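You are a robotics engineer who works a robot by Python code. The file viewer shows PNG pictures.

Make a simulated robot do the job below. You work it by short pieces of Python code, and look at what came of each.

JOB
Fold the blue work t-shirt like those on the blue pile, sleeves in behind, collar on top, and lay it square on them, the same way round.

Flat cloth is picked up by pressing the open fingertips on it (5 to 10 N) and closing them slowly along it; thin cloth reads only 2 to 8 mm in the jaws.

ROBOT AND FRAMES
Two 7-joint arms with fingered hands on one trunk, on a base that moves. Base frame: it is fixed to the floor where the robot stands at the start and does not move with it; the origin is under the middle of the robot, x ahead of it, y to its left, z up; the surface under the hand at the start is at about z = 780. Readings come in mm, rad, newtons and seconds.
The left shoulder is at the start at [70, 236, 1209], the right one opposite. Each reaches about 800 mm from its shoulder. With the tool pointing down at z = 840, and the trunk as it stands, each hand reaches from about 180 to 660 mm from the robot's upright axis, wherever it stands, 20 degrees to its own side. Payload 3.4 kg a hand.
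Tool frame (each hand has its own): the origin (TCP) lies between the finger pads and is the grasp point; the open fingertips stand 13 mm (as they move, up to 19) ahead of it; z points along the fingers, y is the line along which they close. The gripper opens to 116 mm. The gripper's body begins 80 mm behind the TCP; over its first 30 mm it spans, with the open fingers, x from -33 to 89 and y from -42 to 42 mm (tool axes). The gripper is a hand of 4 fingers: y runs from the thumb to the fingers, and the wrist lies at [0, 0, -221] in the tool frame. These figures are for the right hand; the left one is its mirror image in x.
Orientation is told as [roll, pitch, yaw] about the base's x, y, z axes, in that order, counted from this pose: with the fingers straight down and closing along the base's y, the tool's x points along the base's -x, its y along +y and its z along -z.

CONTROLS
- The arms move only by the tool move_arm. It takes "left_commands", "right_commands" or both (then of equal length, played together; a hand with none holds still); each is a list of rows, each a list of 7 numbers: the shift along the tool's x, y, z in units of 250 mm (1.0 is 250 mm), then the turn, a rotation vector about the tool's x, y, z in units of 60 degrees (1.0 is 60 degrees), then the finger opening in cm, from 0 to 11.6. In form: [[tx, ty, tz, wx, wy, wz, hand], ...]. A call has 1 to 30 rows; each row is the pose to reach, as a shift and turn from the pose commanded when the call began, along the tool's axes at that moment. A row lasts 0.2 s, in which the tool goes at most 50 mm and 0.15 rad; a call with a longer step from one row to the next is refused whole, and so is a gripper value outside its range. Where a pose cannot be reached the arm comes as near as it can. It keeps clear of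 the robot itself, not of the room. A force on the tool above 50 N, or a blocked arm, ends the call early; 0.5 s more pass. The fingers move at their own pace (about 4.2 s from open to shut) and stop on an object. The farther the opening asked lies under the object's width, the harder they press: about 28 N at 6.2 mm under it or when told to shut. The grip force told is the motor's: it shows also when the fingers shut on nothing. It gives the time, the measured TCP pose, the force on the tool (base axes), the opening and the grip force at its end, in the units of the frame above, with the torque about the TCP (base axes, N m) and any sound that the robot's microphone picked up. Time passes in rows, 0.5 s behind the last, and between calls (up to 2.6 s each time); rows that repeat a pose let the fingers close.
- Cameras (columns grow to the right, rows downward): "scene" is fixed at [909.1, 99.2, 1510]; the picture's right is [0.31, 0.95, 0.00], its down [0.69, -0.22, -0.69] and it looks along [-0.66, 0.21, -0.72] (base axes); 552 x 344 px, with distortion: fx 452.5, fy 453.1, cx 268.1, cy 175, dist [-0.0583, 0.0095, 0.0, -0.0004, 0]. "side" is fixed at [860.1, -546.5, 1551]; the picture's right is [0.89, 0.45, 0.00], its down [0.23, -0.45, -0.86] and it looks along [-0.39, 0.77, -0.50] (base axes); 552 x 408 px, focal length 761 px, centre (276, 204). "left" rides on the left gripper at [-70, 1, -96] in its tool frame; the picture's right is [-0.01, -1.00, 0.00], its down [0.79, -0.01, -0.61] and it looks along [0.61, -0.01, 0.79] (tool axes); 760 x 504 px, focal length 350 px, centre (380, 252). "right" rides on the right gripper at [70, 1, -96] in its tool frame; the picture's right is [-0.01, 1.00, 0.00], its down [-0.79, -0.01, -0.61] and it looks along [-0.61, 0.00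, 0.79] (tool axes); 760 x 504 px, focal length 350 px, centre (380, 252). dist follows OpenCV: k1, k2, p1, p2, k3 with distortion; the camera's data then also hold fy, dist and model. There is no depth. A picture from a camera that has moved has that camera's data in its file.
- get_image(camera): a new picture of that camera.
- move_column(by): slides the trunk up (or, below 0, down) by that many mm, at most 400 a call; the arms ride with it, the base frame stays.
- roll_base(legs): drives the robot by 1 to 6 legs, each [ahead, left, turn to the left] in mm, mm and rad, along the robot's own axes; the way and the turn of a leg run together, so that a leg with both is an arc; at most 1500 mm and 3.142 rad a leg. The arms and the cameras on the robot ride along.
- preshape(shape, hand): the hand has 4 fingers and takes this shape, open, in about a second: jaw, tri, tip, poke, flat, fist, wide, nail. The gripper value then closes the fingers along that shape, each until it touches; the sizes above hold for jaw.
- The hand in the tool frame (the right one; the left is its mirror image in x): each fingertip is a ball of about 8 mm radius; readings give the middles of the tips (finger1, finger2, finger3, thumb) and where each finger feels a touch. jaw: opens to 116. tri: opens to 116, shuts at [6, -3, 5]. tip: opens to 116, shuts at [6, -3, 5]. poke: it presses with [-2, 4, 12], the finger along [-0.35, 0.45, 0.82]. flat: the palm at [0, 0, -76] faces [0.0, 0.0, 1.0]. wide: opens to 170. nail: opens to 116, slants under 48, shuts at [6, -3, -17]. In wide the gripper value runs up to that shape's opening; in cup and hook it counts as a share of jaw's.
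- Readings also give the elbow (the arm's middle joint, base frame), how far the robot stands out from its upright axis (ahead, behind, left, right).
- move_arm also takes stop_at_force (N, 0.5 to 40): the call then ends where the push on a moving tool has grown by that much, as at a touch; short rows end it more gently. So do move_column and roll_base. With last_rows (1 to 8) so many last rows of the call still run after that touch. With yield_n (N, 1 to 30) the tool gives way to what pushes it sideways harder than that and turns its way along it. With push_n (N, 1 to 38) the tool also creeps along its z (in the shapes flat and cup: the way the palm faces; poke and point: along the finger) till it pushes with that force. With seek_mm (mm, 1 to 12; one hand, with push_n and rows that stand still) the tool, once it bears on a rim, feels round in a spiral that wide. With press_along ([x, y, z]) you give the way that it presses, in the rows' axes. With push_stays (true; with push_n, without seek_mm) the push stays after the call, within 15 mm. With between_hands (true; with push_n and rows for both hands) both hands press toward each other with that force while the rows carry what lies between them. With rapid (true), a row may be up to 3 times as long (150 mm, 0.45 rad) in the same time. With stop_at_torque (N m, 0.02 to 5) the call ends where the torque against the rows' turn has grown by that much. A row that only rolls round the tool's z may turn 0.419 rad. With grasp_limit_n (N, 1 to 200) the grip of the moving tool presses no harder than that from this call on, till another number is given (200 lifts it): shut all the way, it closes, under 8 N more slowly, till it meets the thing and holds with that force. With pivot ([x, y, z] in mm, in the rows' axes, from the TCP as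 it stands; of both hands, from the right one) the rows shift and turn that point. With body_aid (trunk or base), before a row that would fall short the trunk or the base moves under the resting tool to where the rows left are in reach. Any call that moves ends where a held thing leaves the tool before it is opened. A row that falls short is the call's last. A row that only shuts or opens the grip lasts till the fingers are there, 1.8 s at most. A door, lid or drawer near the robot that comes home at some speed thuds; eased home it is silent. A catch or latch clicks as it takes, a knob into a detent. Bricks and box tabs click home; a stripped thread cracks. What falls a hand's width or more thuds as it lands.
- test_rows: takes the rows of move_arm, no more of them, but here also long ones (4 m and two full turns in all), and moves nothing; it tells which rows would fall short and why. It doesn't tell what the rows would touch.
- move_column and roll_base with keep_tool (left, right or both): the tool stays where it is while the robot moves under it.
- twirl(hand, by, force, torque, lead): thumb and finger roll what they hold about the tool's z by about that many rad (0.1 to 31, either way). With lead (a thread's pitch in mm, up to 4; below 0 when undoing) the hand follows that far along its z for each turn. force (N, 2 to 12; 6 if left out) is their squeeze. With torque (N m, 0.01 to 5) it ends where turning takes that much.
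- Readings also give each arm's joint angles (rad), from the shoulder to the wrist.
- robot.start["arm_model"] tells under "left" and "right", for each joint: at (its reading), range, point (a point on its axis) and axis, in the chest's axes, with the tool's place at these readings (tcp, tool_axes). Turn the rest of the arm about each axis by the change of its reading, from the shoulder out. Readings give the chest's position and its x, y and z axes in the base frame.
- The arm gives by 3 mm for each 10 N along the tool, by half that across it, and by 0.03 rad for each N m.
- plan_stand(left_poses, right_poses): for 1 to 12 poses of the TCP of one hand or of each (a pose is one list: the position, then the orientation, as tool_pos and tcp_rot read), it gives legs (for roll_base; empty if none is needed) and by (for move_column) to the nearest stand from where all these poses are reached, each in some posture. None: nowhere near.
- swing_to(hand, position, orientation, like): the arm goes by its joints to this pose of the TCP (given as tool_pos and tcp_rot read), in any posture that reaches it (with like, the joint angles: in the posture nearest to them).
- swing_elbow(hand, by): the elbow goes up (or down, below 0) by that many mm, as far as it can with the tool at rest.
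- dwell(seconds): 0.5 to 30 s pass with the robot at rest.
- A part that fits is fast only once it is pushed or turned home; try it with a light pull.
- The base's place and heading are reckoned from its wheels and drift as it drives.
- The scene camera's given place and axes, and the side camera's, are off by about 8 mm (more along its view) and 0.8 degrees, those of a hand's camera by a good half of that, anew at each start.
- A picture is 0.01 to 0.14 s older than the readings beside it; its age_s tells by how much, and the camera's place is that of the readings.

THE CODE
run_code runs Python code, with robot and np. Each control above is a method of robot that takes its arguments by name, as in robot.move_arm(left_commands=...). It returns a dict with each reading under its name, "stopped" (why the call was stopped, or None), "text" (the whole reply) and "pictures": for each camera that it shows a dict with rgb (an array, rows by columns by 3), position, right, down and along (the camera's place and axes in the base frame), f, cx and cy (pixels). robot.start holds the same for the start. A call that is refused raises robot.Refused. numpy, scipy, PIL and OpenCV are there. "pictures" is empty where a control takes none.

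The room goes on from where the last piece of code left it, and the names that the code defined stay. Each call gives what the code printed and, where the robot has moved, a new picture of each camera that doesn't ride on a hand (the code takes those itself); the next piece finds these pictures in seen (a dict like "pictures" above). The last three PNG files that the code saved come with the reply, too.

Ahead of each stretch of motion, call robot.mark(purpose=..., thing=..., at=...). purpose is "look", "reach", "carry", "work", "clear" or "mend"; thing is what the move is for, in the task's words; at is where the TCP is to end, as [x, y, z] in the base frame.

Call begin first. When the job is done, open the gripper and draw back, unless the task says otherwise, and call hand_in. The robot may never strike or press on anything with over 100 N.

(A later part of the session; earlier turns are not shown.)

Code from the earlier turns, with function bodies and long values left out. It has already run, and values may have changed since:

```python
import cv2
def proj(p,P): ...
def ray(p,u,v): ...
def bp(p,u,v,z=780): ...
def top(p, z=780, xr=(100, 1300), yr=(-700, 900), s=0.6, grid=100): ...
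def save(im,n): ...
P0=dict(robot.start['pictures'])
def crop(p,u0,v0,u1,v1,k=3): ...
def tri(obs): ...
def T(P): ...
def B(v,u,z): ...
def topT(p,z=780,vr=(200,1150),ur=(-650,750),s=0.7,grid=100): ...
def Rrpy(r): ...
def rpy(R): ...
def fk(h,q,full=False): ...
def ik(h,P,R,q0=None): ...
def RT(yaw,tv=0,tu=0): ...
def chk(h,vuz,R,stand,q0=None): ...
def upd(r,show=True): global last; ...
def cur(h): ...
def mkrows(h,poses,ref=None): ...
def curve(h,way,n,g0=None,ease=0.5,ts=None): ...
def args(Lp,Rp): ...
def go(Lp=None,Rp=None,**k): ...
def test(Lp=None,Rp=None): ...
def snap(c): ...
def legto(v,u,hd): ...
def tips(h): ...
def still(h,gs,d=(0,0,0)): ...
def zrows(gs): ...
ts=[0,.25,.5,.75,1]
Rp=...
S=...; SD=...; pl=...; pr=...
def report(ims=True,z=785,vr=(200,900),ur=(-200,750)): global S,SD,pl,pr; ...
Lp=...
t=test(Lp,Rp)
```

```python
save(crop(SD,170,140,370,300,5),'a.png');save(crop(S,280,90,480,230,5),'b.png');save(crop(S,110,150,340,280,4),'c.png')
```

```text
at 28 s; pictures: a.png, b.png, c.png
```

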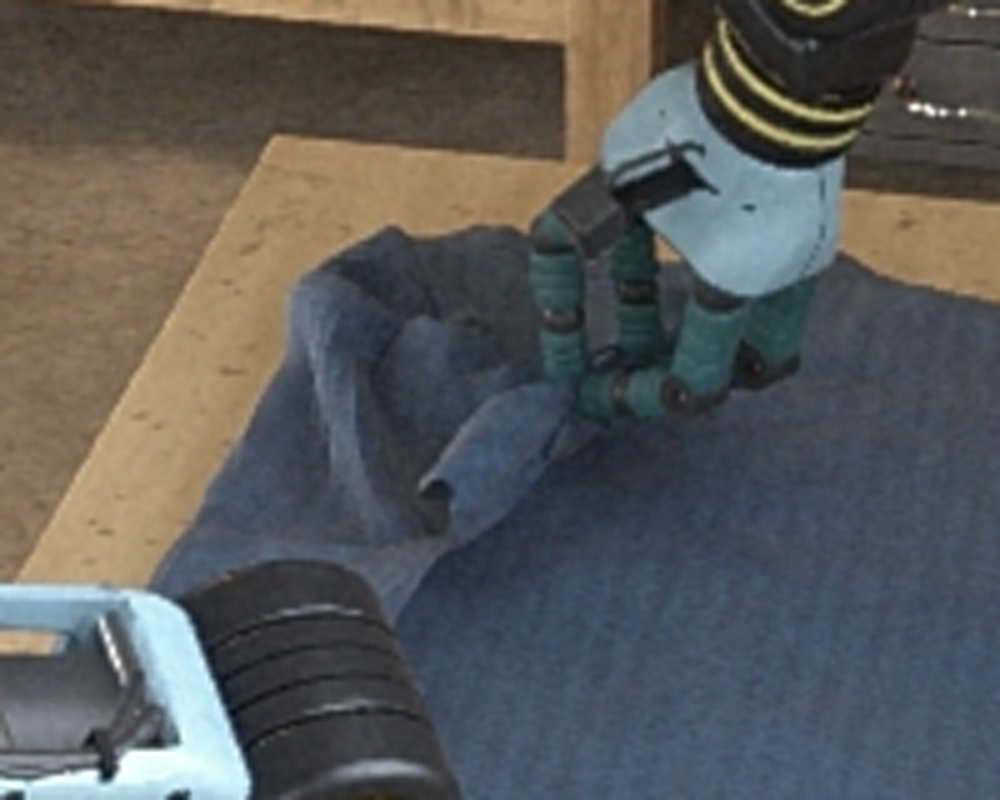

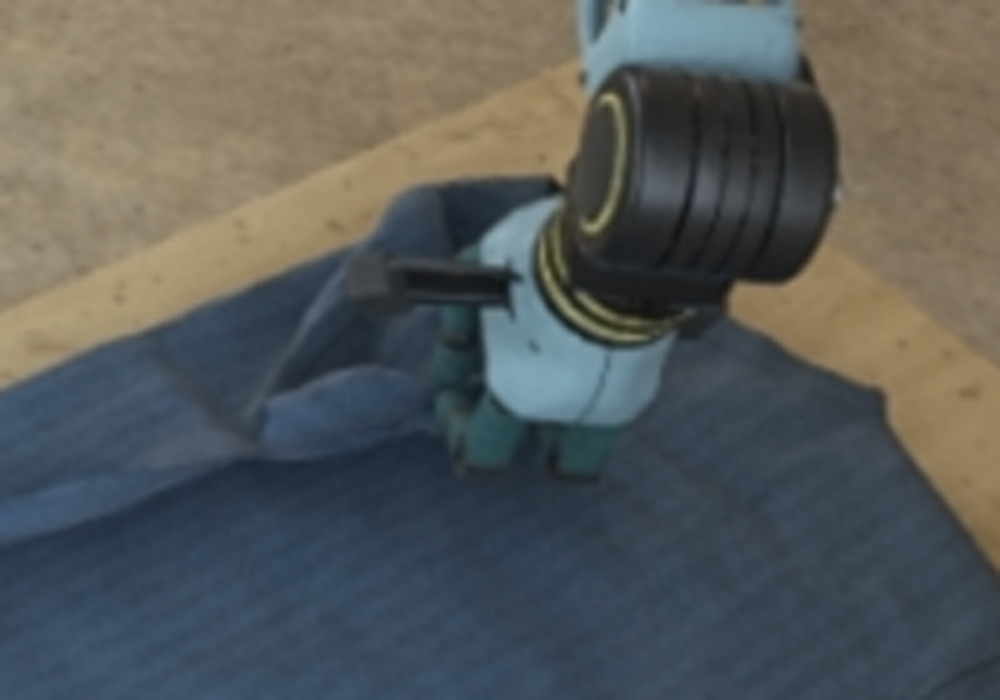

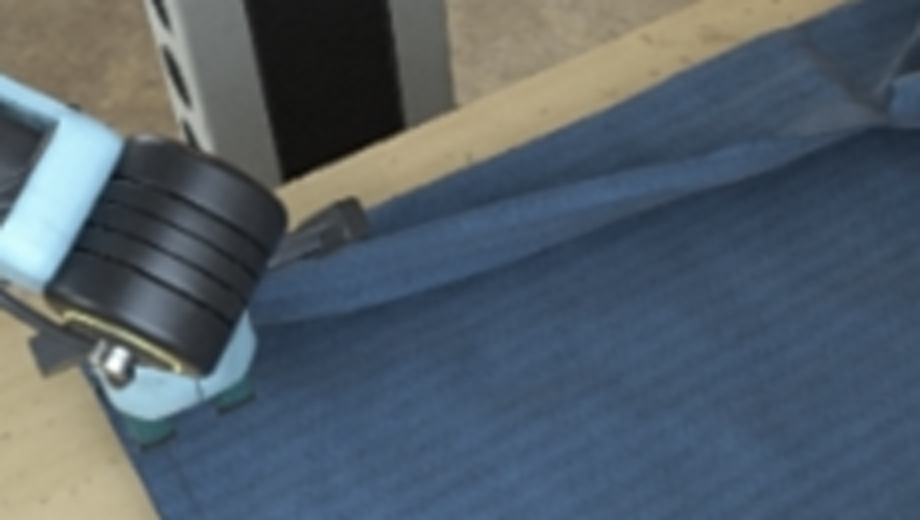

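```python
def tri2(obs):
    P=tri(obs);return T(P).round(),[np.round(proj(p,P)-[u,v],1) for p,u,v in obs]
print('pit',tri2([(SD,170+430/5,140+535/5),(S,280+255/5,90+435/5)]))
print('bulge',tri2([(SD,170+310/5,140+290/5),(S,280+420/5,90+200/5)]))
print('bulge',tri2([(SD,170+310/5,140+290/5),(S,280+420/5,90+200/5),(pl,625,140)]))
print('corner',tri2([(SD,170+390/5,140+230/5),(S,280+555/5,90+180/5)]))
print('tablecorner',tri2([(SD,170+275/5,140+137/5),(P0['scene'],396,101)]))
print('TCP in SD',(proj(SD,cur('left')[0])-[170,140])*5,'in S',(proj(S,cur('left')[0])-[280,90])*5)
for uv in [(591,0),(591,60),(632,140),(600,230),(422,400),(470,388),(659,100)]: print(uv,T(bp(pl,*uv,785)))
for uv in [(315,0),(325,100),(342,243),(420,265),(755,372)]: print(uv,T(bp(pr,*uv,785)))
g=cv2.resize(pl['rgb'][0:460,280:760],None,fx=2,fy=2,interpolation=cv2.INTER_CUBIC)
save(np.clip((g/255.)**0.7*300,0,255).astype(np.uint8),'a.png')
```

```text
pit (array([425., 331., 818.]), [array([0.3, 0.4]), array([-0. , -0.4])])
bulge (array([336., 501., 809.]), [array([0.9, 1.3]), array([-0.1, -1.3])])
bulge (array([339., 491., 817.]), [array([0.9, 0.3]), array([-2. , -1.8]), array([-8.6,  6.4])])
corner (array([348., 581., 794.]), [array([0.9, 1.4]), array([-0.1, -1.4])])
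tablecorner (array([271., 674., 782.]), [array([0.5, 0.9]), array([-0. , -0.8])])
TCP in SD [601.34 379.06] in S [483.66 384.35]
(591, 0) [310.59 432.92 785.  ]
(591, 60) [314.69 461.46 785.  ]
(632, 140) [288.19 539.08 785.  ]
(600, 230) [324.98 599.84 785.  ]
(422, 400) [522.41 614.25 785.  ]
(470, 388) [487.91 654.97 785.  ]
(659, 100) [263.67 525.91 785.  ]
(315, 0) [314.23  13.53 785.  ]
(325, 100) [314.28 -20.64 785.  ]
(342, 243) [316.32 -94.04 785.  ]
(420, 265) [363.49 -89.36 785.  ]
(755, 372) [483.22 -82.57 785.  ]
at 28 s; pictures: a.png
```

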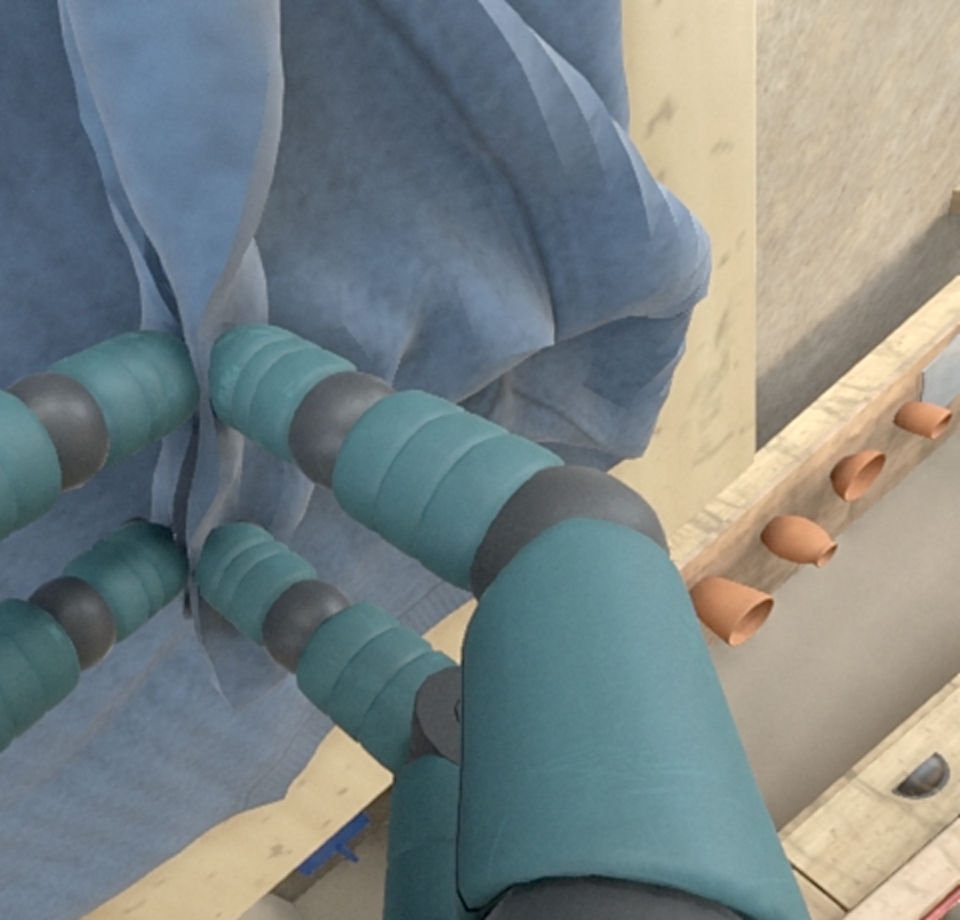

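```python
robot.mark(purpose='clear',thing='blue t-shirt: let go of the near flap',at=B(440,-52,880).tolist())
ts=[0,.2,.55,.8,1]
Lp=curve('left',[((474,415,820),RT(-123,-22,10),0.6),((488,407,821),RT(-123,-18,8),4.2),((528,384,822),RT(-123,-8,4),5.0),((535,385,885),RT(-115,0,0),5.0)],20,g0=0,ts=ts,ease=0.2)
Rp=curve('right',[((369,-52,819),RT(-90,-30),0.6),((386,-52,820),RT(-90,-26),4.2),((440,-52,820),RT(-90,-14),5.0),((448,-55,885),RT(-90,0),5.0)],20,g0=0,ts=ts,ease=0.2)
t=test(Lp,Rp)
if t['text'].startswith('every row'):
    r=go(Lp,Rp);report()
```

```text
every row is in reach
left fingertips at the last pose, as now bent (base frame): [[424.0, 487.0, 883.0], [433.0, 524.0, 883.0], [418.0, 527.0, 883.0], [410.0, 490.0, 883.0]]
right fingertips at the last pose, as now bent (base frame): [[448.0, 80.0, 884.0], [459.0, 44.0, 884.0], [441.0, 39.0, 881.0], [431.0, 76.0, 882.0]]
t 33.1 stopped None
  left vuz [535.9 384.7 885.5] rpyT [   0.1    0.1 -114.9] F [ 0.1  0.1 -0.3] gap 50.0 gf 0.1
  right vuz [448.2 -54.1 885. ] rpyT [ -0.3  -0.3 -89.8] F [-0.1 -0.4 -0.1] gap 49.4 gf 0.0
  chest [  -5.5  192.3 1208.1] base [-54.6, 181.0, 0.251]
at 33 s; pictures: scene, side, a.png, b.png, c.png
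```

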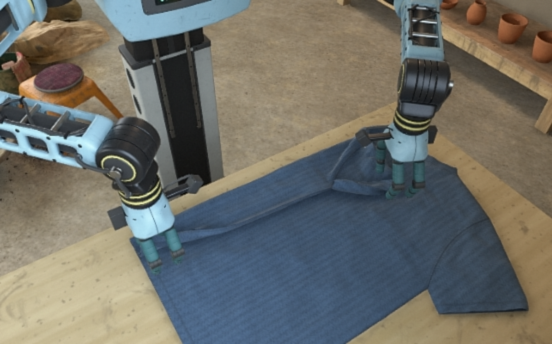

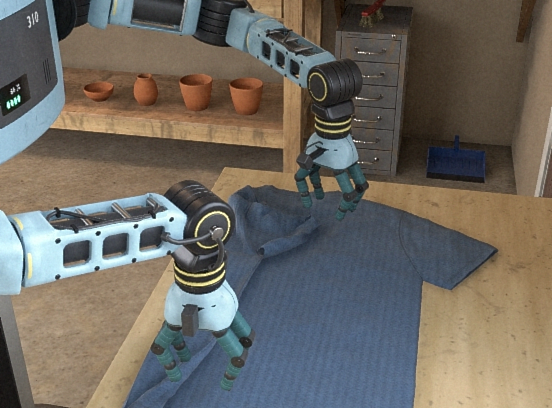

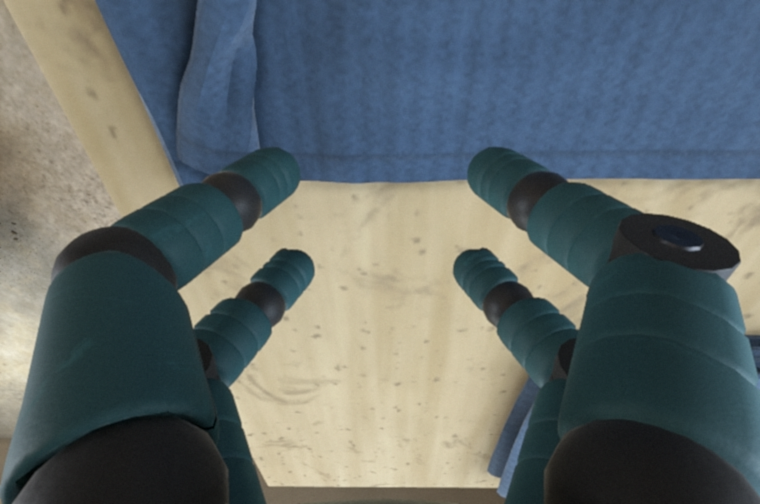

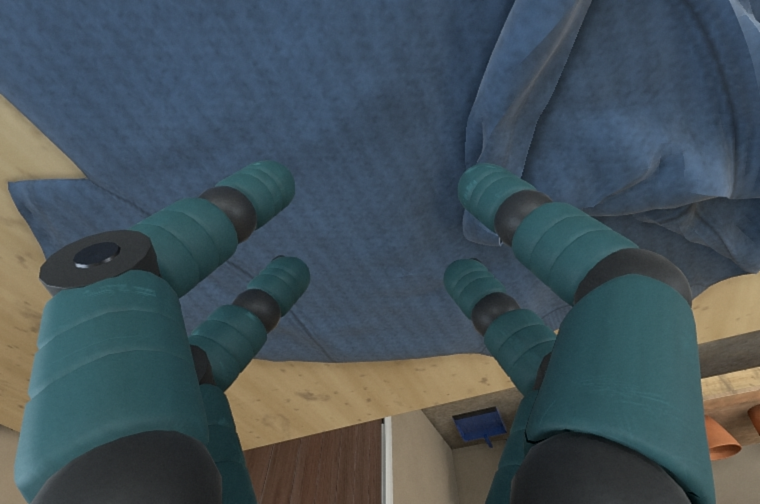

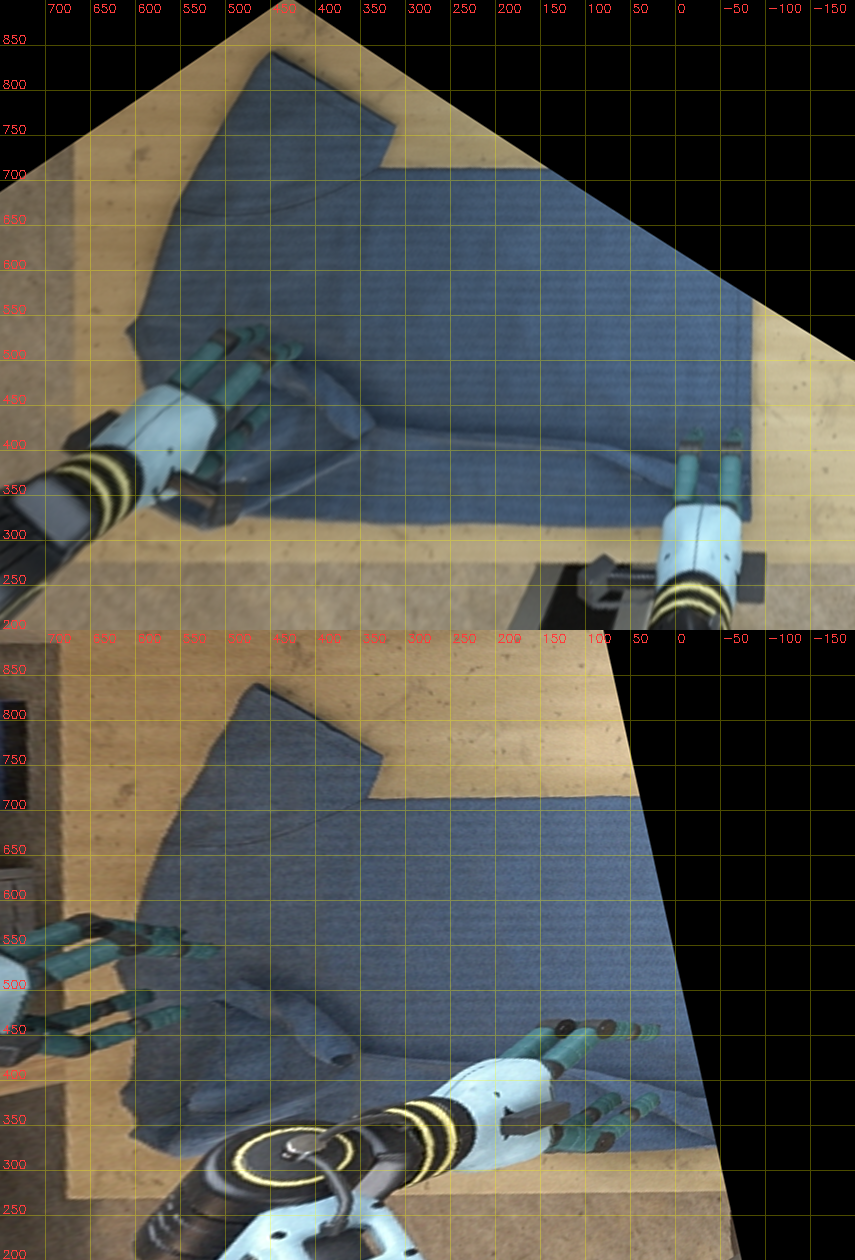

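```python
def bright(g,gam=0.75,k=300): return np.clip((g/255.)**gam*k,0,255).astype(np.uint8)
save(bright(crop(SD,190,160,370,300,5.5)),'a.png');save(bright(crop(pl,420,0,760,330,3)),'b.png');save(bright(crop(S,110,100,480,290,3)),'c.png')
P4={'right':pr,'left':pl,'scene':S,'side':SD}
```

```text
at 33 s; pictures: a.png, b.png, c.png
```

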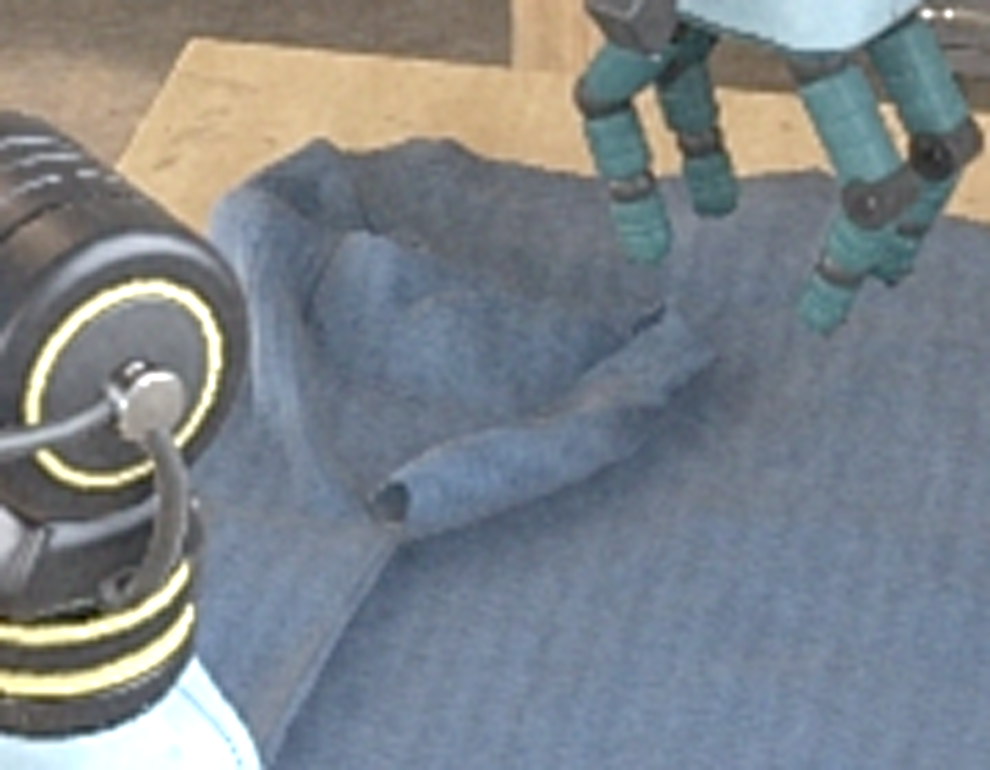

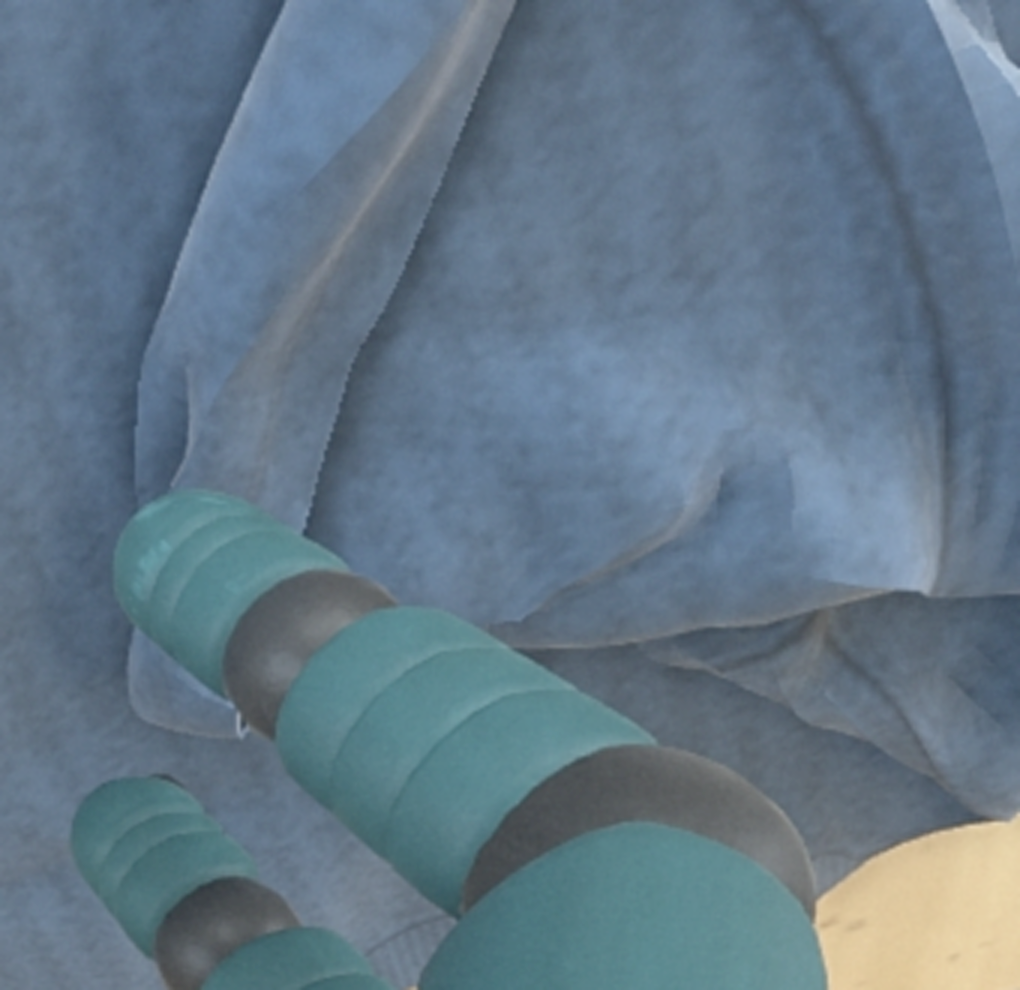

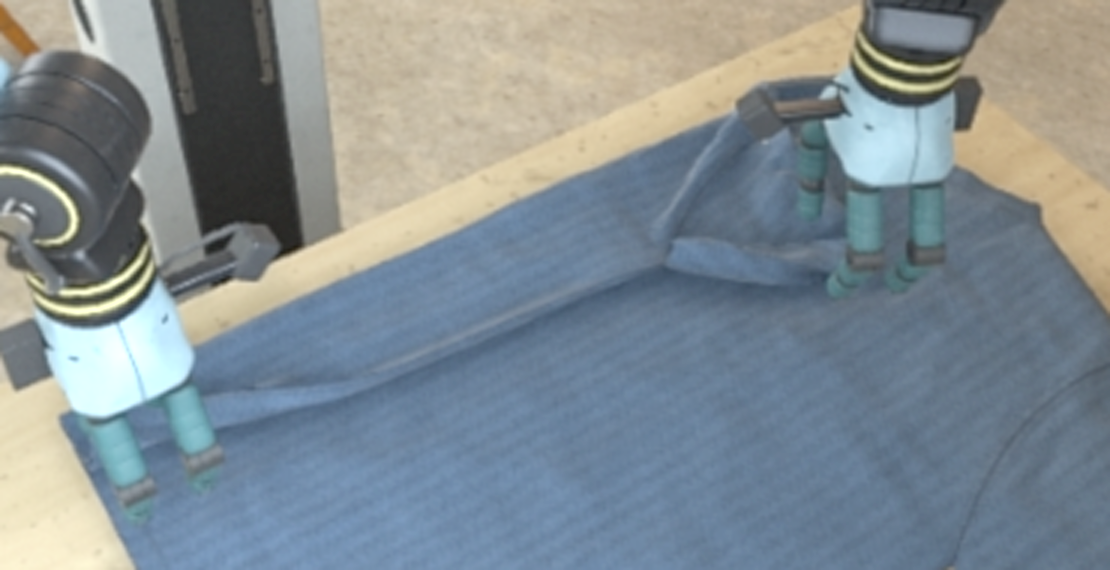

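```python
print('roll low end',tri2([(SD,190+392/5.5,160+497/5.5),(S,110+675/3,100+248/3)]))
print('tip',tri2([(SD,190+715/5.5,160+357/5.5),(pl,420+135/3,705/3)]),tri2([(SD,190+668/5.5,160+308/5.5),(pl,420+250/3,735/3)]))
print('ridge',tri2([(SD,190+345/5.5,160+233/5.5),(pl,420+928/3,590/3)]))
for z in (790,800,810):
    print(z,'free',[T(bp(pl,420+u/3,v/3,z))[:2].round() for u,v in [(305,530),(350,370),(515,0)]],'apex',[T(bp(pl,420+u/3,v/3,z))[:2].round() for u,v in [(135,450),(285,0)]])
    print(z,'hem free',[T(bp(pr,u,v,z))[:2].round() for u,v in [(178,140),(185,70),(197,0)]],'apex',[T(bp(pr,u,v,z))[:2].round() for u,v in [(258,140),(255,0)]])
save(bright(crop(pr,80,0,340,230,4)),'a.png')
save(bright(np.hstack([topT(pl,798,(280,620),(300,650),1.6,50),topT(SD,798,(280,620),(300,650),1.6,50)])),'b.png')
```

```text
roll low end (array([434., 336., 808.]), [array([0.8, 1. ]), array([-0.1, -1. ])])
tip (array([513., 462., 796.]), [array([-1.5,  0.4]), array([-3.4,  2.9])]) (array([494., 468., 810.]), [array([-1.9,  0.2]), array([-5.4,  3.2])])
ridge (array([384., 469., 826.]), [array([-0.2, -0.3]), array([-1.5, -0.5])])
790 free [array([468., 438.]), array([455., 410.]), array([424., 365.])] apex [array([494., 409.]), array([455., 351.])]
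790 hem free [array([335., -52.]), array([351., -17.]), array([366.,  11.])] apex [array([380., -52.]), array([392.,  11.])]
800 free [array([470., 432.]), array([458., 405.]), array([428., 363.])] apex [array([495., 404.]), array([458., 349.])]
800 hem free [array([341., -49.]), array([357., -15.]), array([371.,  11.])] apex [array([383., -49.]), array([395.,  11.])]
810 free [array([472., 426.]), array([460., 401.]), array([432., 360.])] apex [array([496., 399.]), array([460., 348.])]
810 hem free [array([347., -45.]), array([362., -14.]), array([375.,  11.])] apex [array([387., -45.]), array([398.,  11.])]
at 33 s; pictures: a.png, b.png
```

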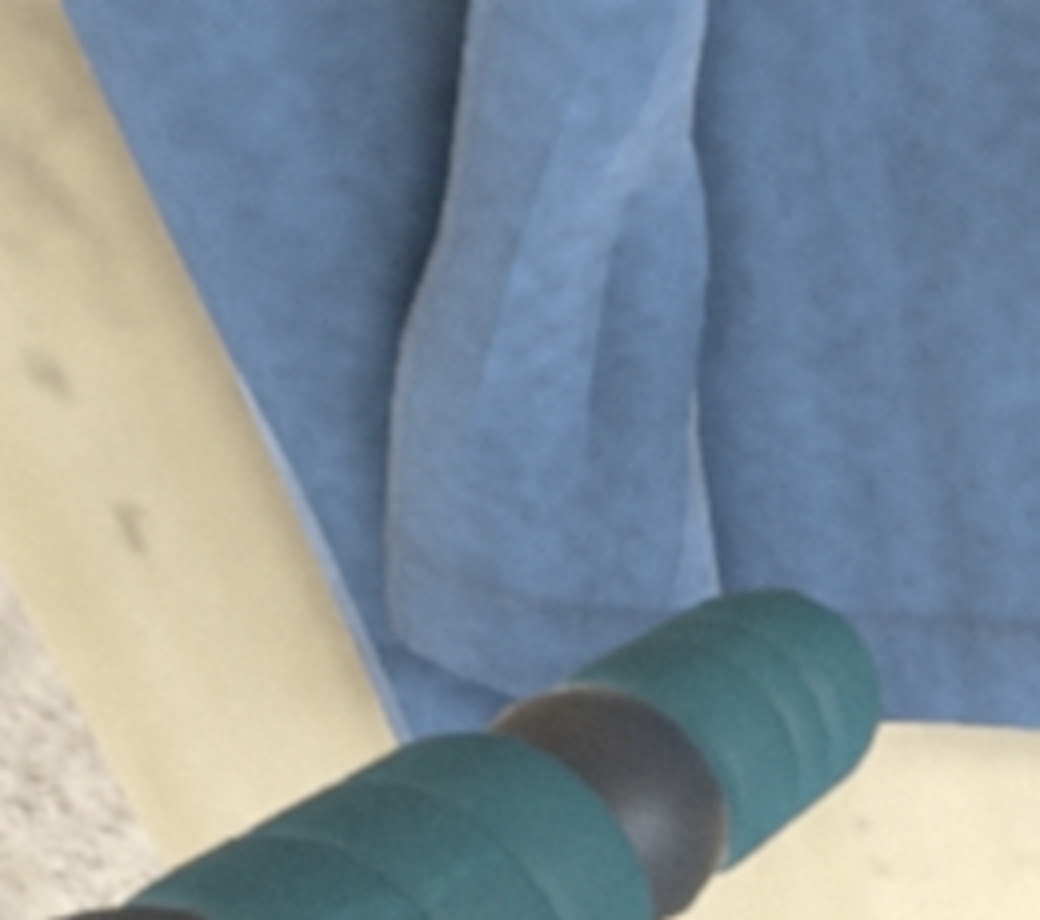

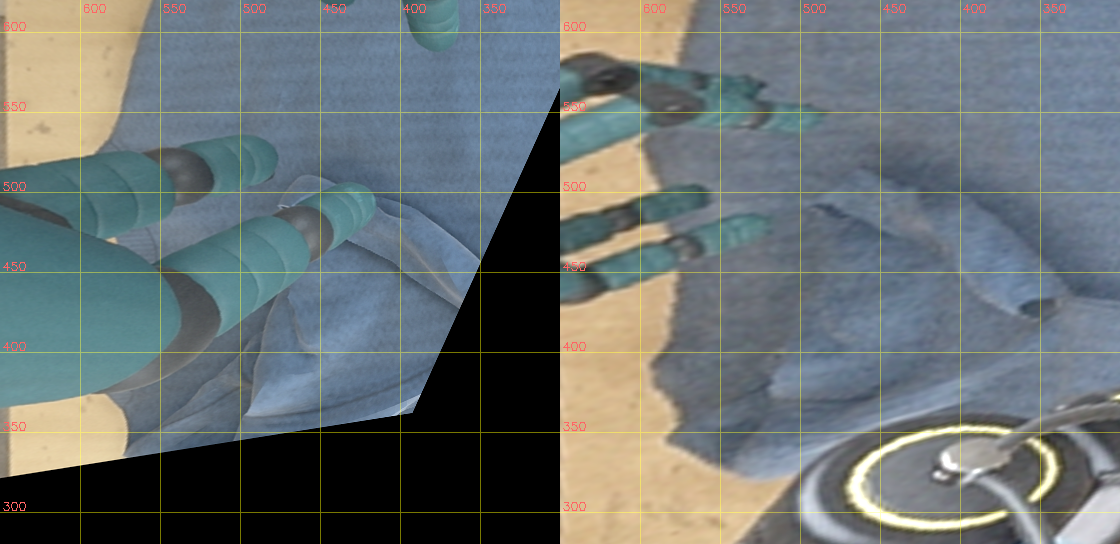

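```python
robot.mark(purpose='mend',thing='blue t-shirt: smooth the near flap',at=B(550,353,805).tolist())
ts=[0,.25,.42,.88,1]
Lp=curve('left',[((478,399,850),RT(-123),5),((474,401,804),RT(-123),5),((550,353,803),RT(-123),5),((556,352,850),RT(-120),5)],24,ts=ts,ease=0.1)
Rp=curve('right',[((374,-5,850),RT(-90),5),((371,-3,805),RT(-90),5),((470,-35,803),RT(-90),5),((476,-40,850),RT(-90),5)],24,ts=ts,ease=0.1)
t=test(Lp,Rp)
if t['text'].startswith('every row'):
    r=go(Lp,Rp);report()
    save(bright(crop(SD,100,160,400,408,3.5)),'b.png')
```

```text
every row is in reach
left fingertips at the last pose, as now bent (base frame): [[476.0, 453.0, 845.0], [486.0, 490.0, 844.0], [423.0, 507.0, 845.0], [413.0, 471.0, 845.0]]
right fingertips at the last pose, as now bent (base frame): [[498.0, 108.0, 845.0], [508.0, 71.0, 845.0], [444.0, 54.0, 845.0], [434.0, 91.0, 845.0]]
t 38.6 stopped None
  left vuz [555.6 352.3 849.2] rpyT [  -0.2   -0.1 -120.1] F [ 0.1 -0.   0.1] gap 50.2 gf 0.0
  right vuz [476.3 -40.5 849.8] rpyT [  0.3  -0.1 -89.8] F [-0.1 -0.3 -0.6] gap 49.7 gf 0.1
  chest [  -5.   192.2 1210. ] base [-54.6, 181.0, 0.251]
at 39 s; pictures: scene, side, a.png, c.png, b.png
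```

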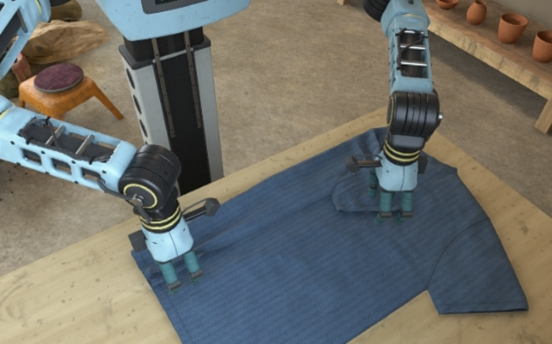

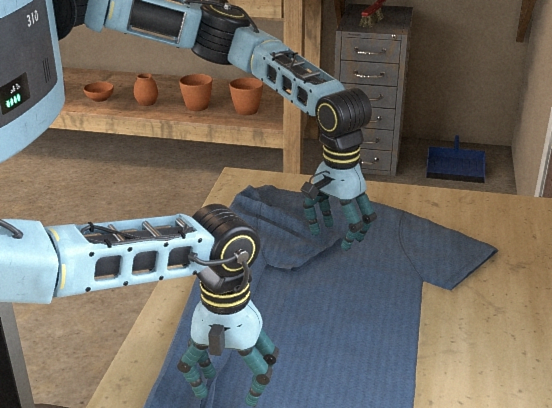

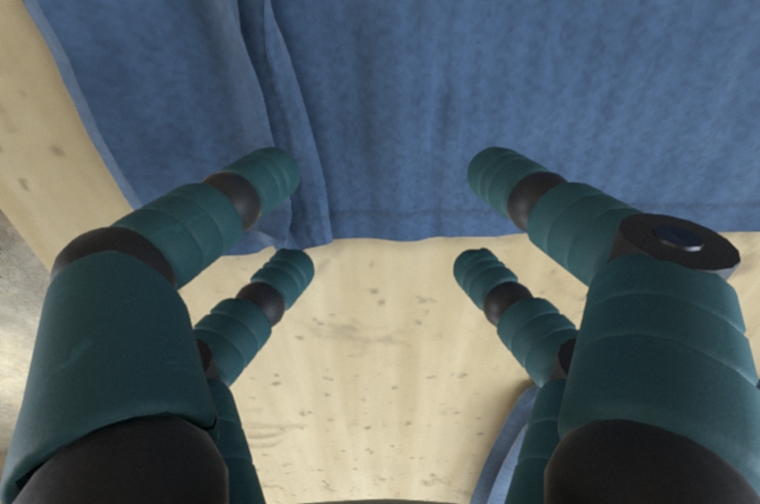

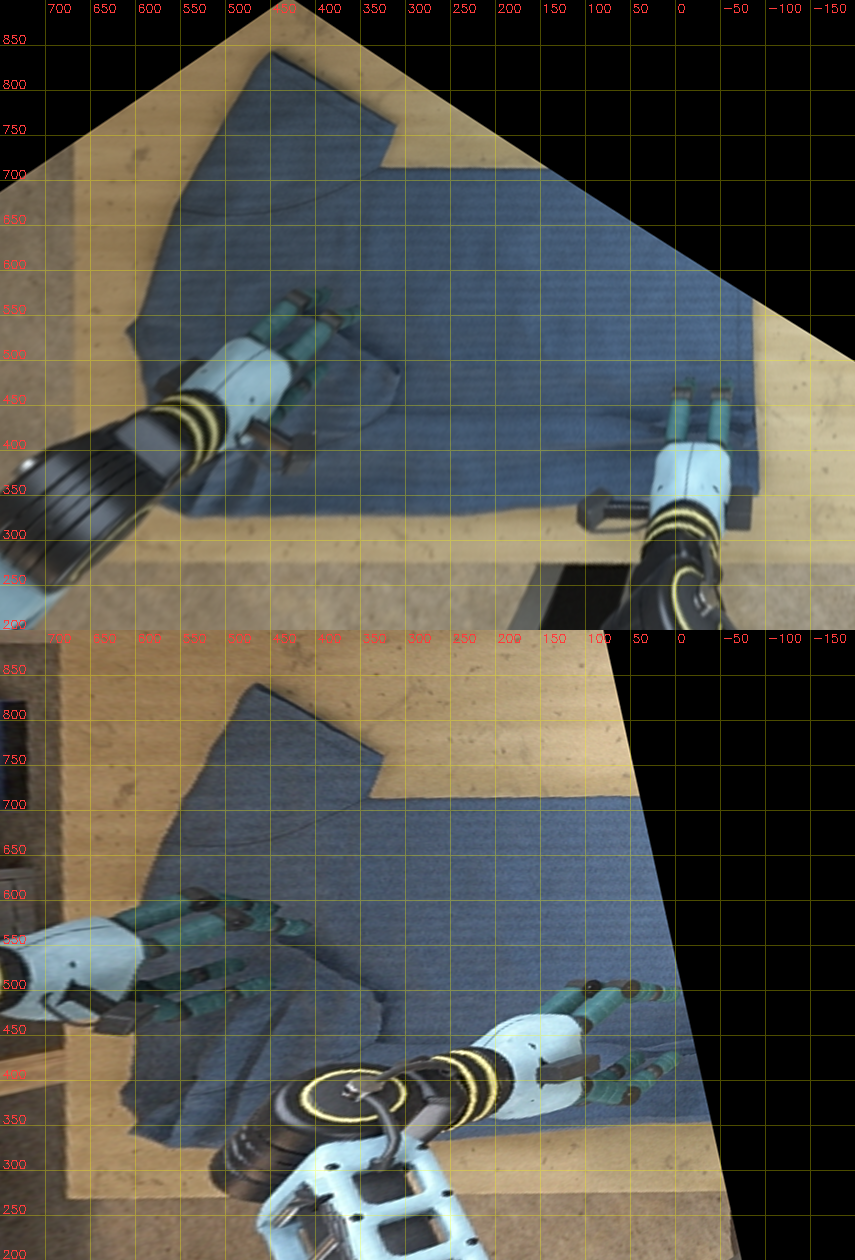

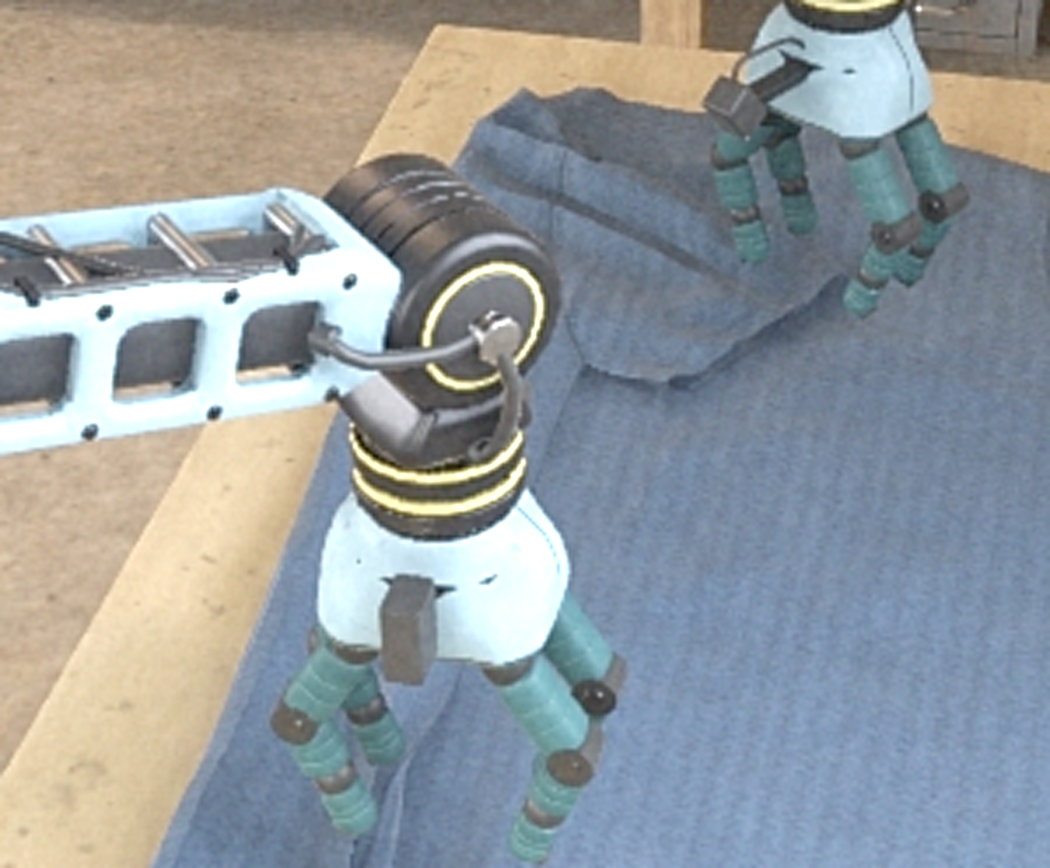

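```python
P5={'right':pr,'left':pl,'scene':S,'side':SD}
save(bright(crop(pr,20,0,400,280,3)),'a.png')
save(bright(crop(S,110,170,300,320,5)),'b.png')
save(bright(pl['rgb']),'c.png')
for uv in [(30,0),(90,130),(138,208),(240,0),(275,140),(270,0),(290,60),(330,240),(290,248),(400,240)]: print(uv,T(bp(pr,*uv,788)).round())
```

```text
(30, 0) [349.  26. 788.]
(90, 130) [347. -21. 788.]
(138, 208) [351. -61. 788.]
(240, 0) [426.  26. 788.]
(275, 140) [429. -26. 788.]
(270, 0) [436.  25. 788.]
(290, 60) [441.   6. 788.]
(330, 240) [448. -82. 788.]
(290, 248) [425. -88. 788.]
(400, 240) [487. -83. 788.]
at 39 s; pictures: a.png, b.png, c.png
```

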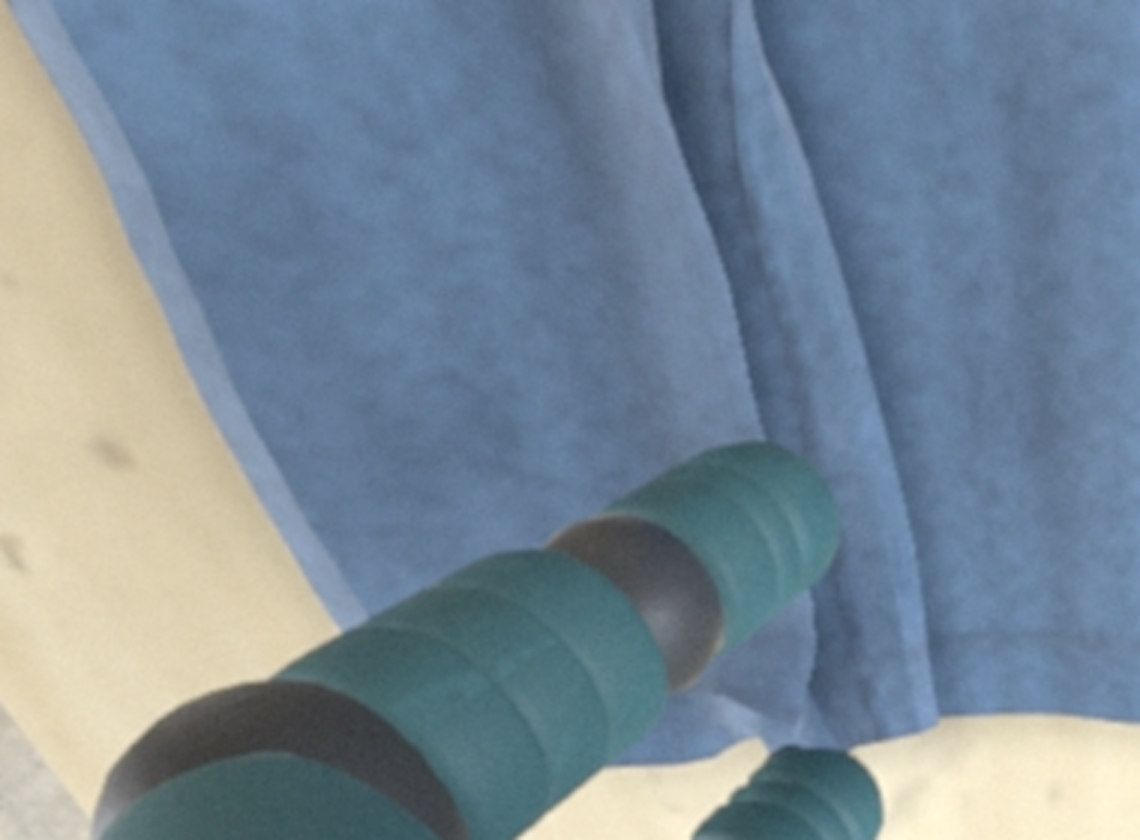

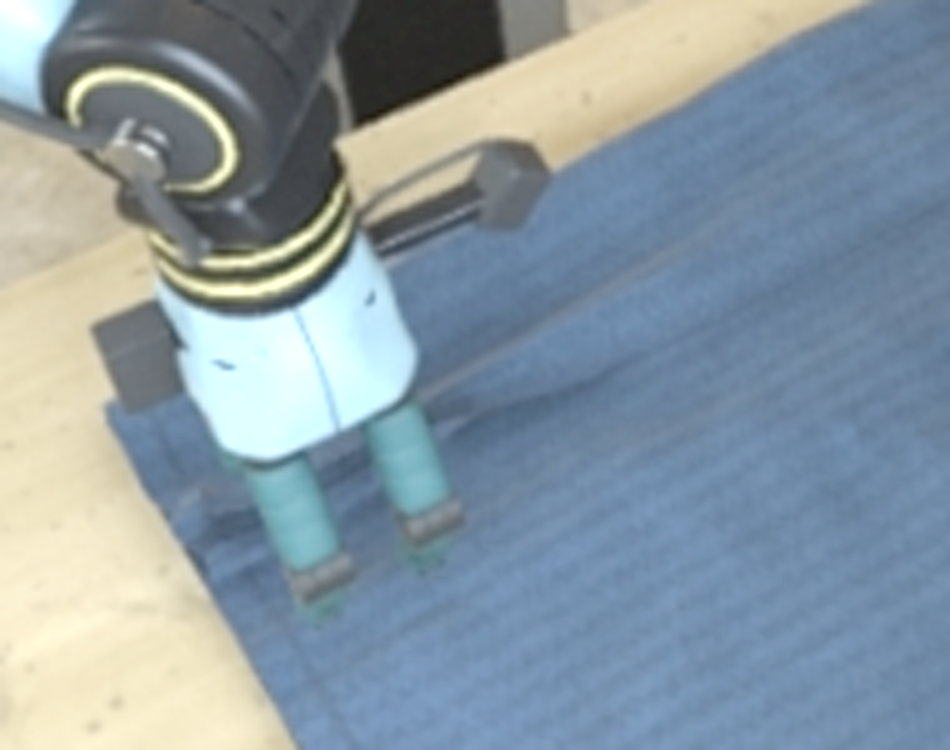

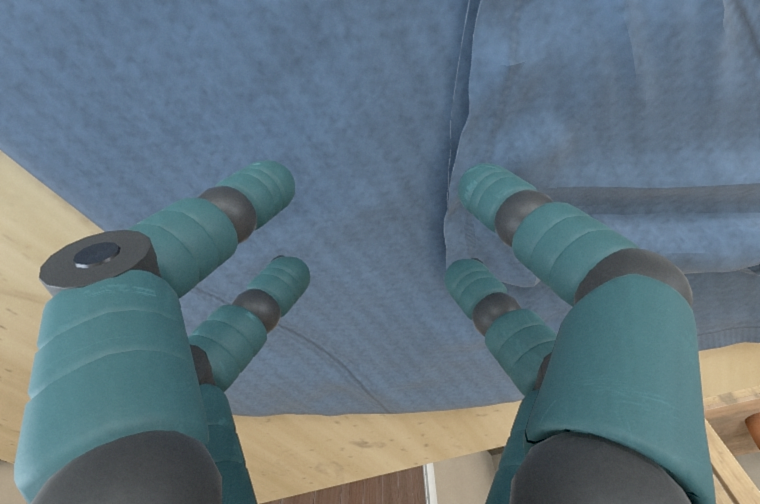

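```python
robot.mark(purpose='mend',thing='blue t-shirt: slide the near corners out to the fold line',at=B(356,-42,797).tolist())
Lp=curve('left',[((450,455,862),RT(-105),3.2),((366,545,840),RT(-92),2.2),((363,548,801),RT(-90),2.0)],12)
Rp=curve('right',[((430,-42,850),RT(-90),3.2),((390,-44,835),RT(-90),2.2),((387,-44,801),RT(-90),2.0)],12)
r=go(Lp,Rp)
def slide(h,d,g,n0=3,n=6):
    P,R=cur(h); return [(P,R,g)]*n0+[(P+B(*d)*k/n,R,g) for k in range(1,n+1)]
r=go(slide('left',(-17,17,0),2.0),slide('right',(-30,3,0),2.0),push_n=4)
Lp=curve('left',[((348,565,830),RT(-90),2.2),((390,555,900),RT(-90),3.4)],5)
Rp=curve('right',[((356,-42,830),RT(-90),2.2),((320,-100,900),RT(-90),3.4)],5)
r=go(Lp,Rp);report()
```

```text
t 41.6 stopped None
  left vuz [362.9 548.  800.8] rpyT [  0.   -0.2 -90.3] F [-0.   0.3  0.8] gap 20.5 gf 0.0
  right vuz [386.3 -42.5 801.7] rpyT [ -0.1   0.1 -90.3] F [-0.1 -0.2  0.9] gap 19.4 gf 0.0
  chest [  -6.6  193.2 1209.5] base [-54.6, 181.0, 0.251]
t 44.0 stopped None
  left vuz [345.5 564.6 797.5] rpyT [  0.   -0.3 -90.3] F [ 0.7 -1.1  2.4] gap 19.0 gf 0.0
  right vuz [356.8 -39.7 798.8] rpyT [  0.1   0.1 -90.3] F [1.2 0.5 2.6] gap 19.6 gf 0.0
  chest [  -6.9  193.2 1209.5] base [-54.6, 181.0, 0.251]
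t 45.6 stopped None
  left vuz [390.3 555.3 900. ] rpyT [  0.1   0.1 -89.7] F [ 0.1  0.3 -0.1] gap 33.2 gf 0.0
  right vuz [ 320.3 -100.2  899.3] rpyT [  0.    0.1 -89.8] F [ 0.1  0.2 -0.1] gap 33.1 gf 0.0
  chest [  -7.   193.  1209.5] base [-54.6, 181.0, 0.251]
at 46 s; pictures: scene, side, a.png, b.png, c.png
```

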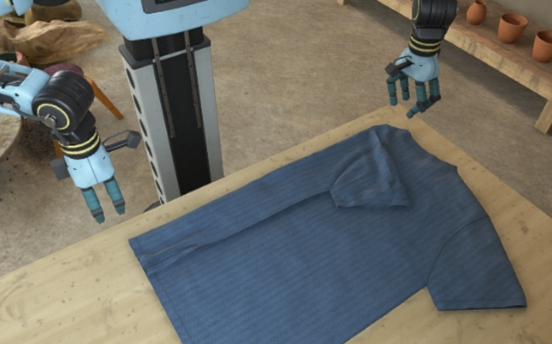

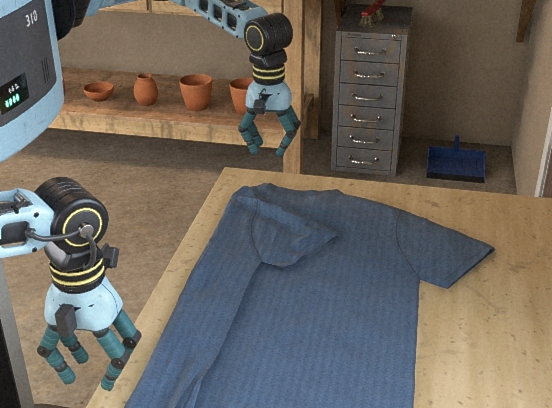

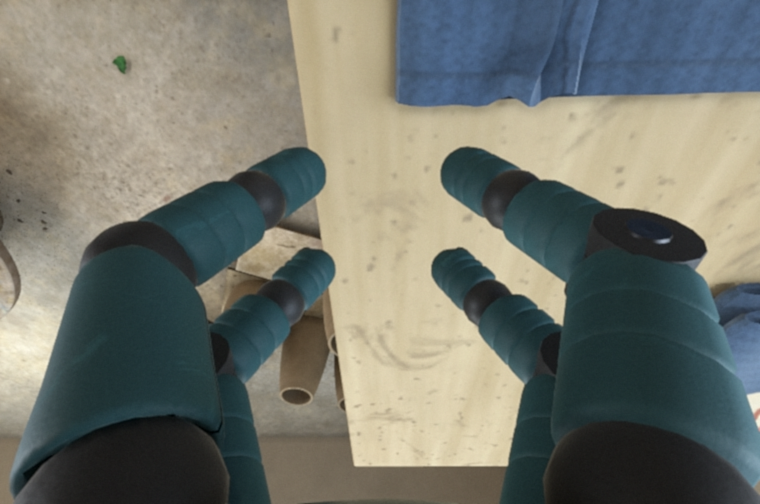

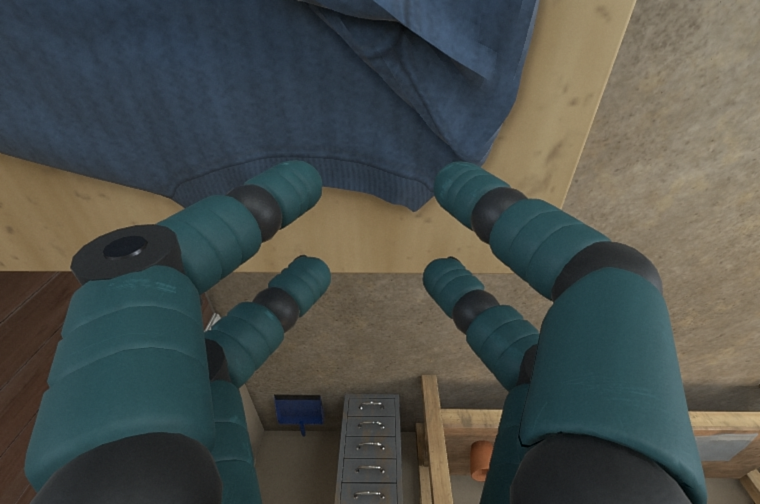

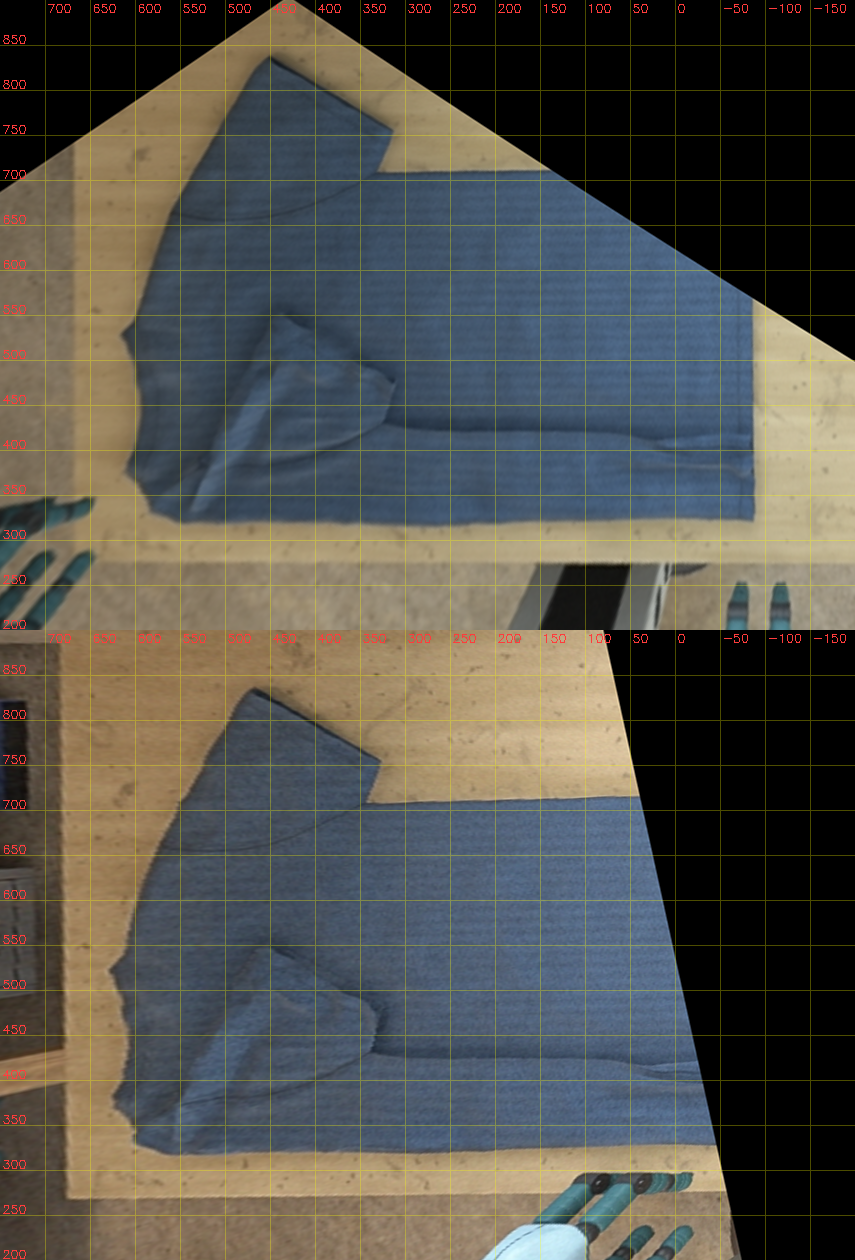

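```python
P6={'right':pr,'left':pl,'scene':S,'side':SD}
robot.mark(purpose='look',thing='room for the base under the table',at=B(175,-175,820).tolist())
Rp=curve('right',[((225,-150,880),RT(-90,12),3.5),((175,-175,820),RT(-90,24),3.5)],8)
t=test(None,Rp)
if t['text'].startswith('every row'):
    r=go(None,Rp);pr=snap('right');save(bright(pr['rgb']),'a.png')
```

```text
right hand would fall short: row 3, 4, 5, 6, 7, 8 (row 3: joint 4 at its end (1 is at the shoulder); short by 24.0 mm and 0.052 rad; the last pose is in reach with the trunk moved by 50.0 mm; with body_aid the robot looks for a place from which the rows are in reach)
right fingertips at the last pose, as now bent (base frame): [[232.0, -101.0, 825.0], [242.0, -138.0, 825.0], [197.0, -149.0, 805.0], [188.0, -112.0, 805.0]]
at 46 s; pictures: scene, side
```

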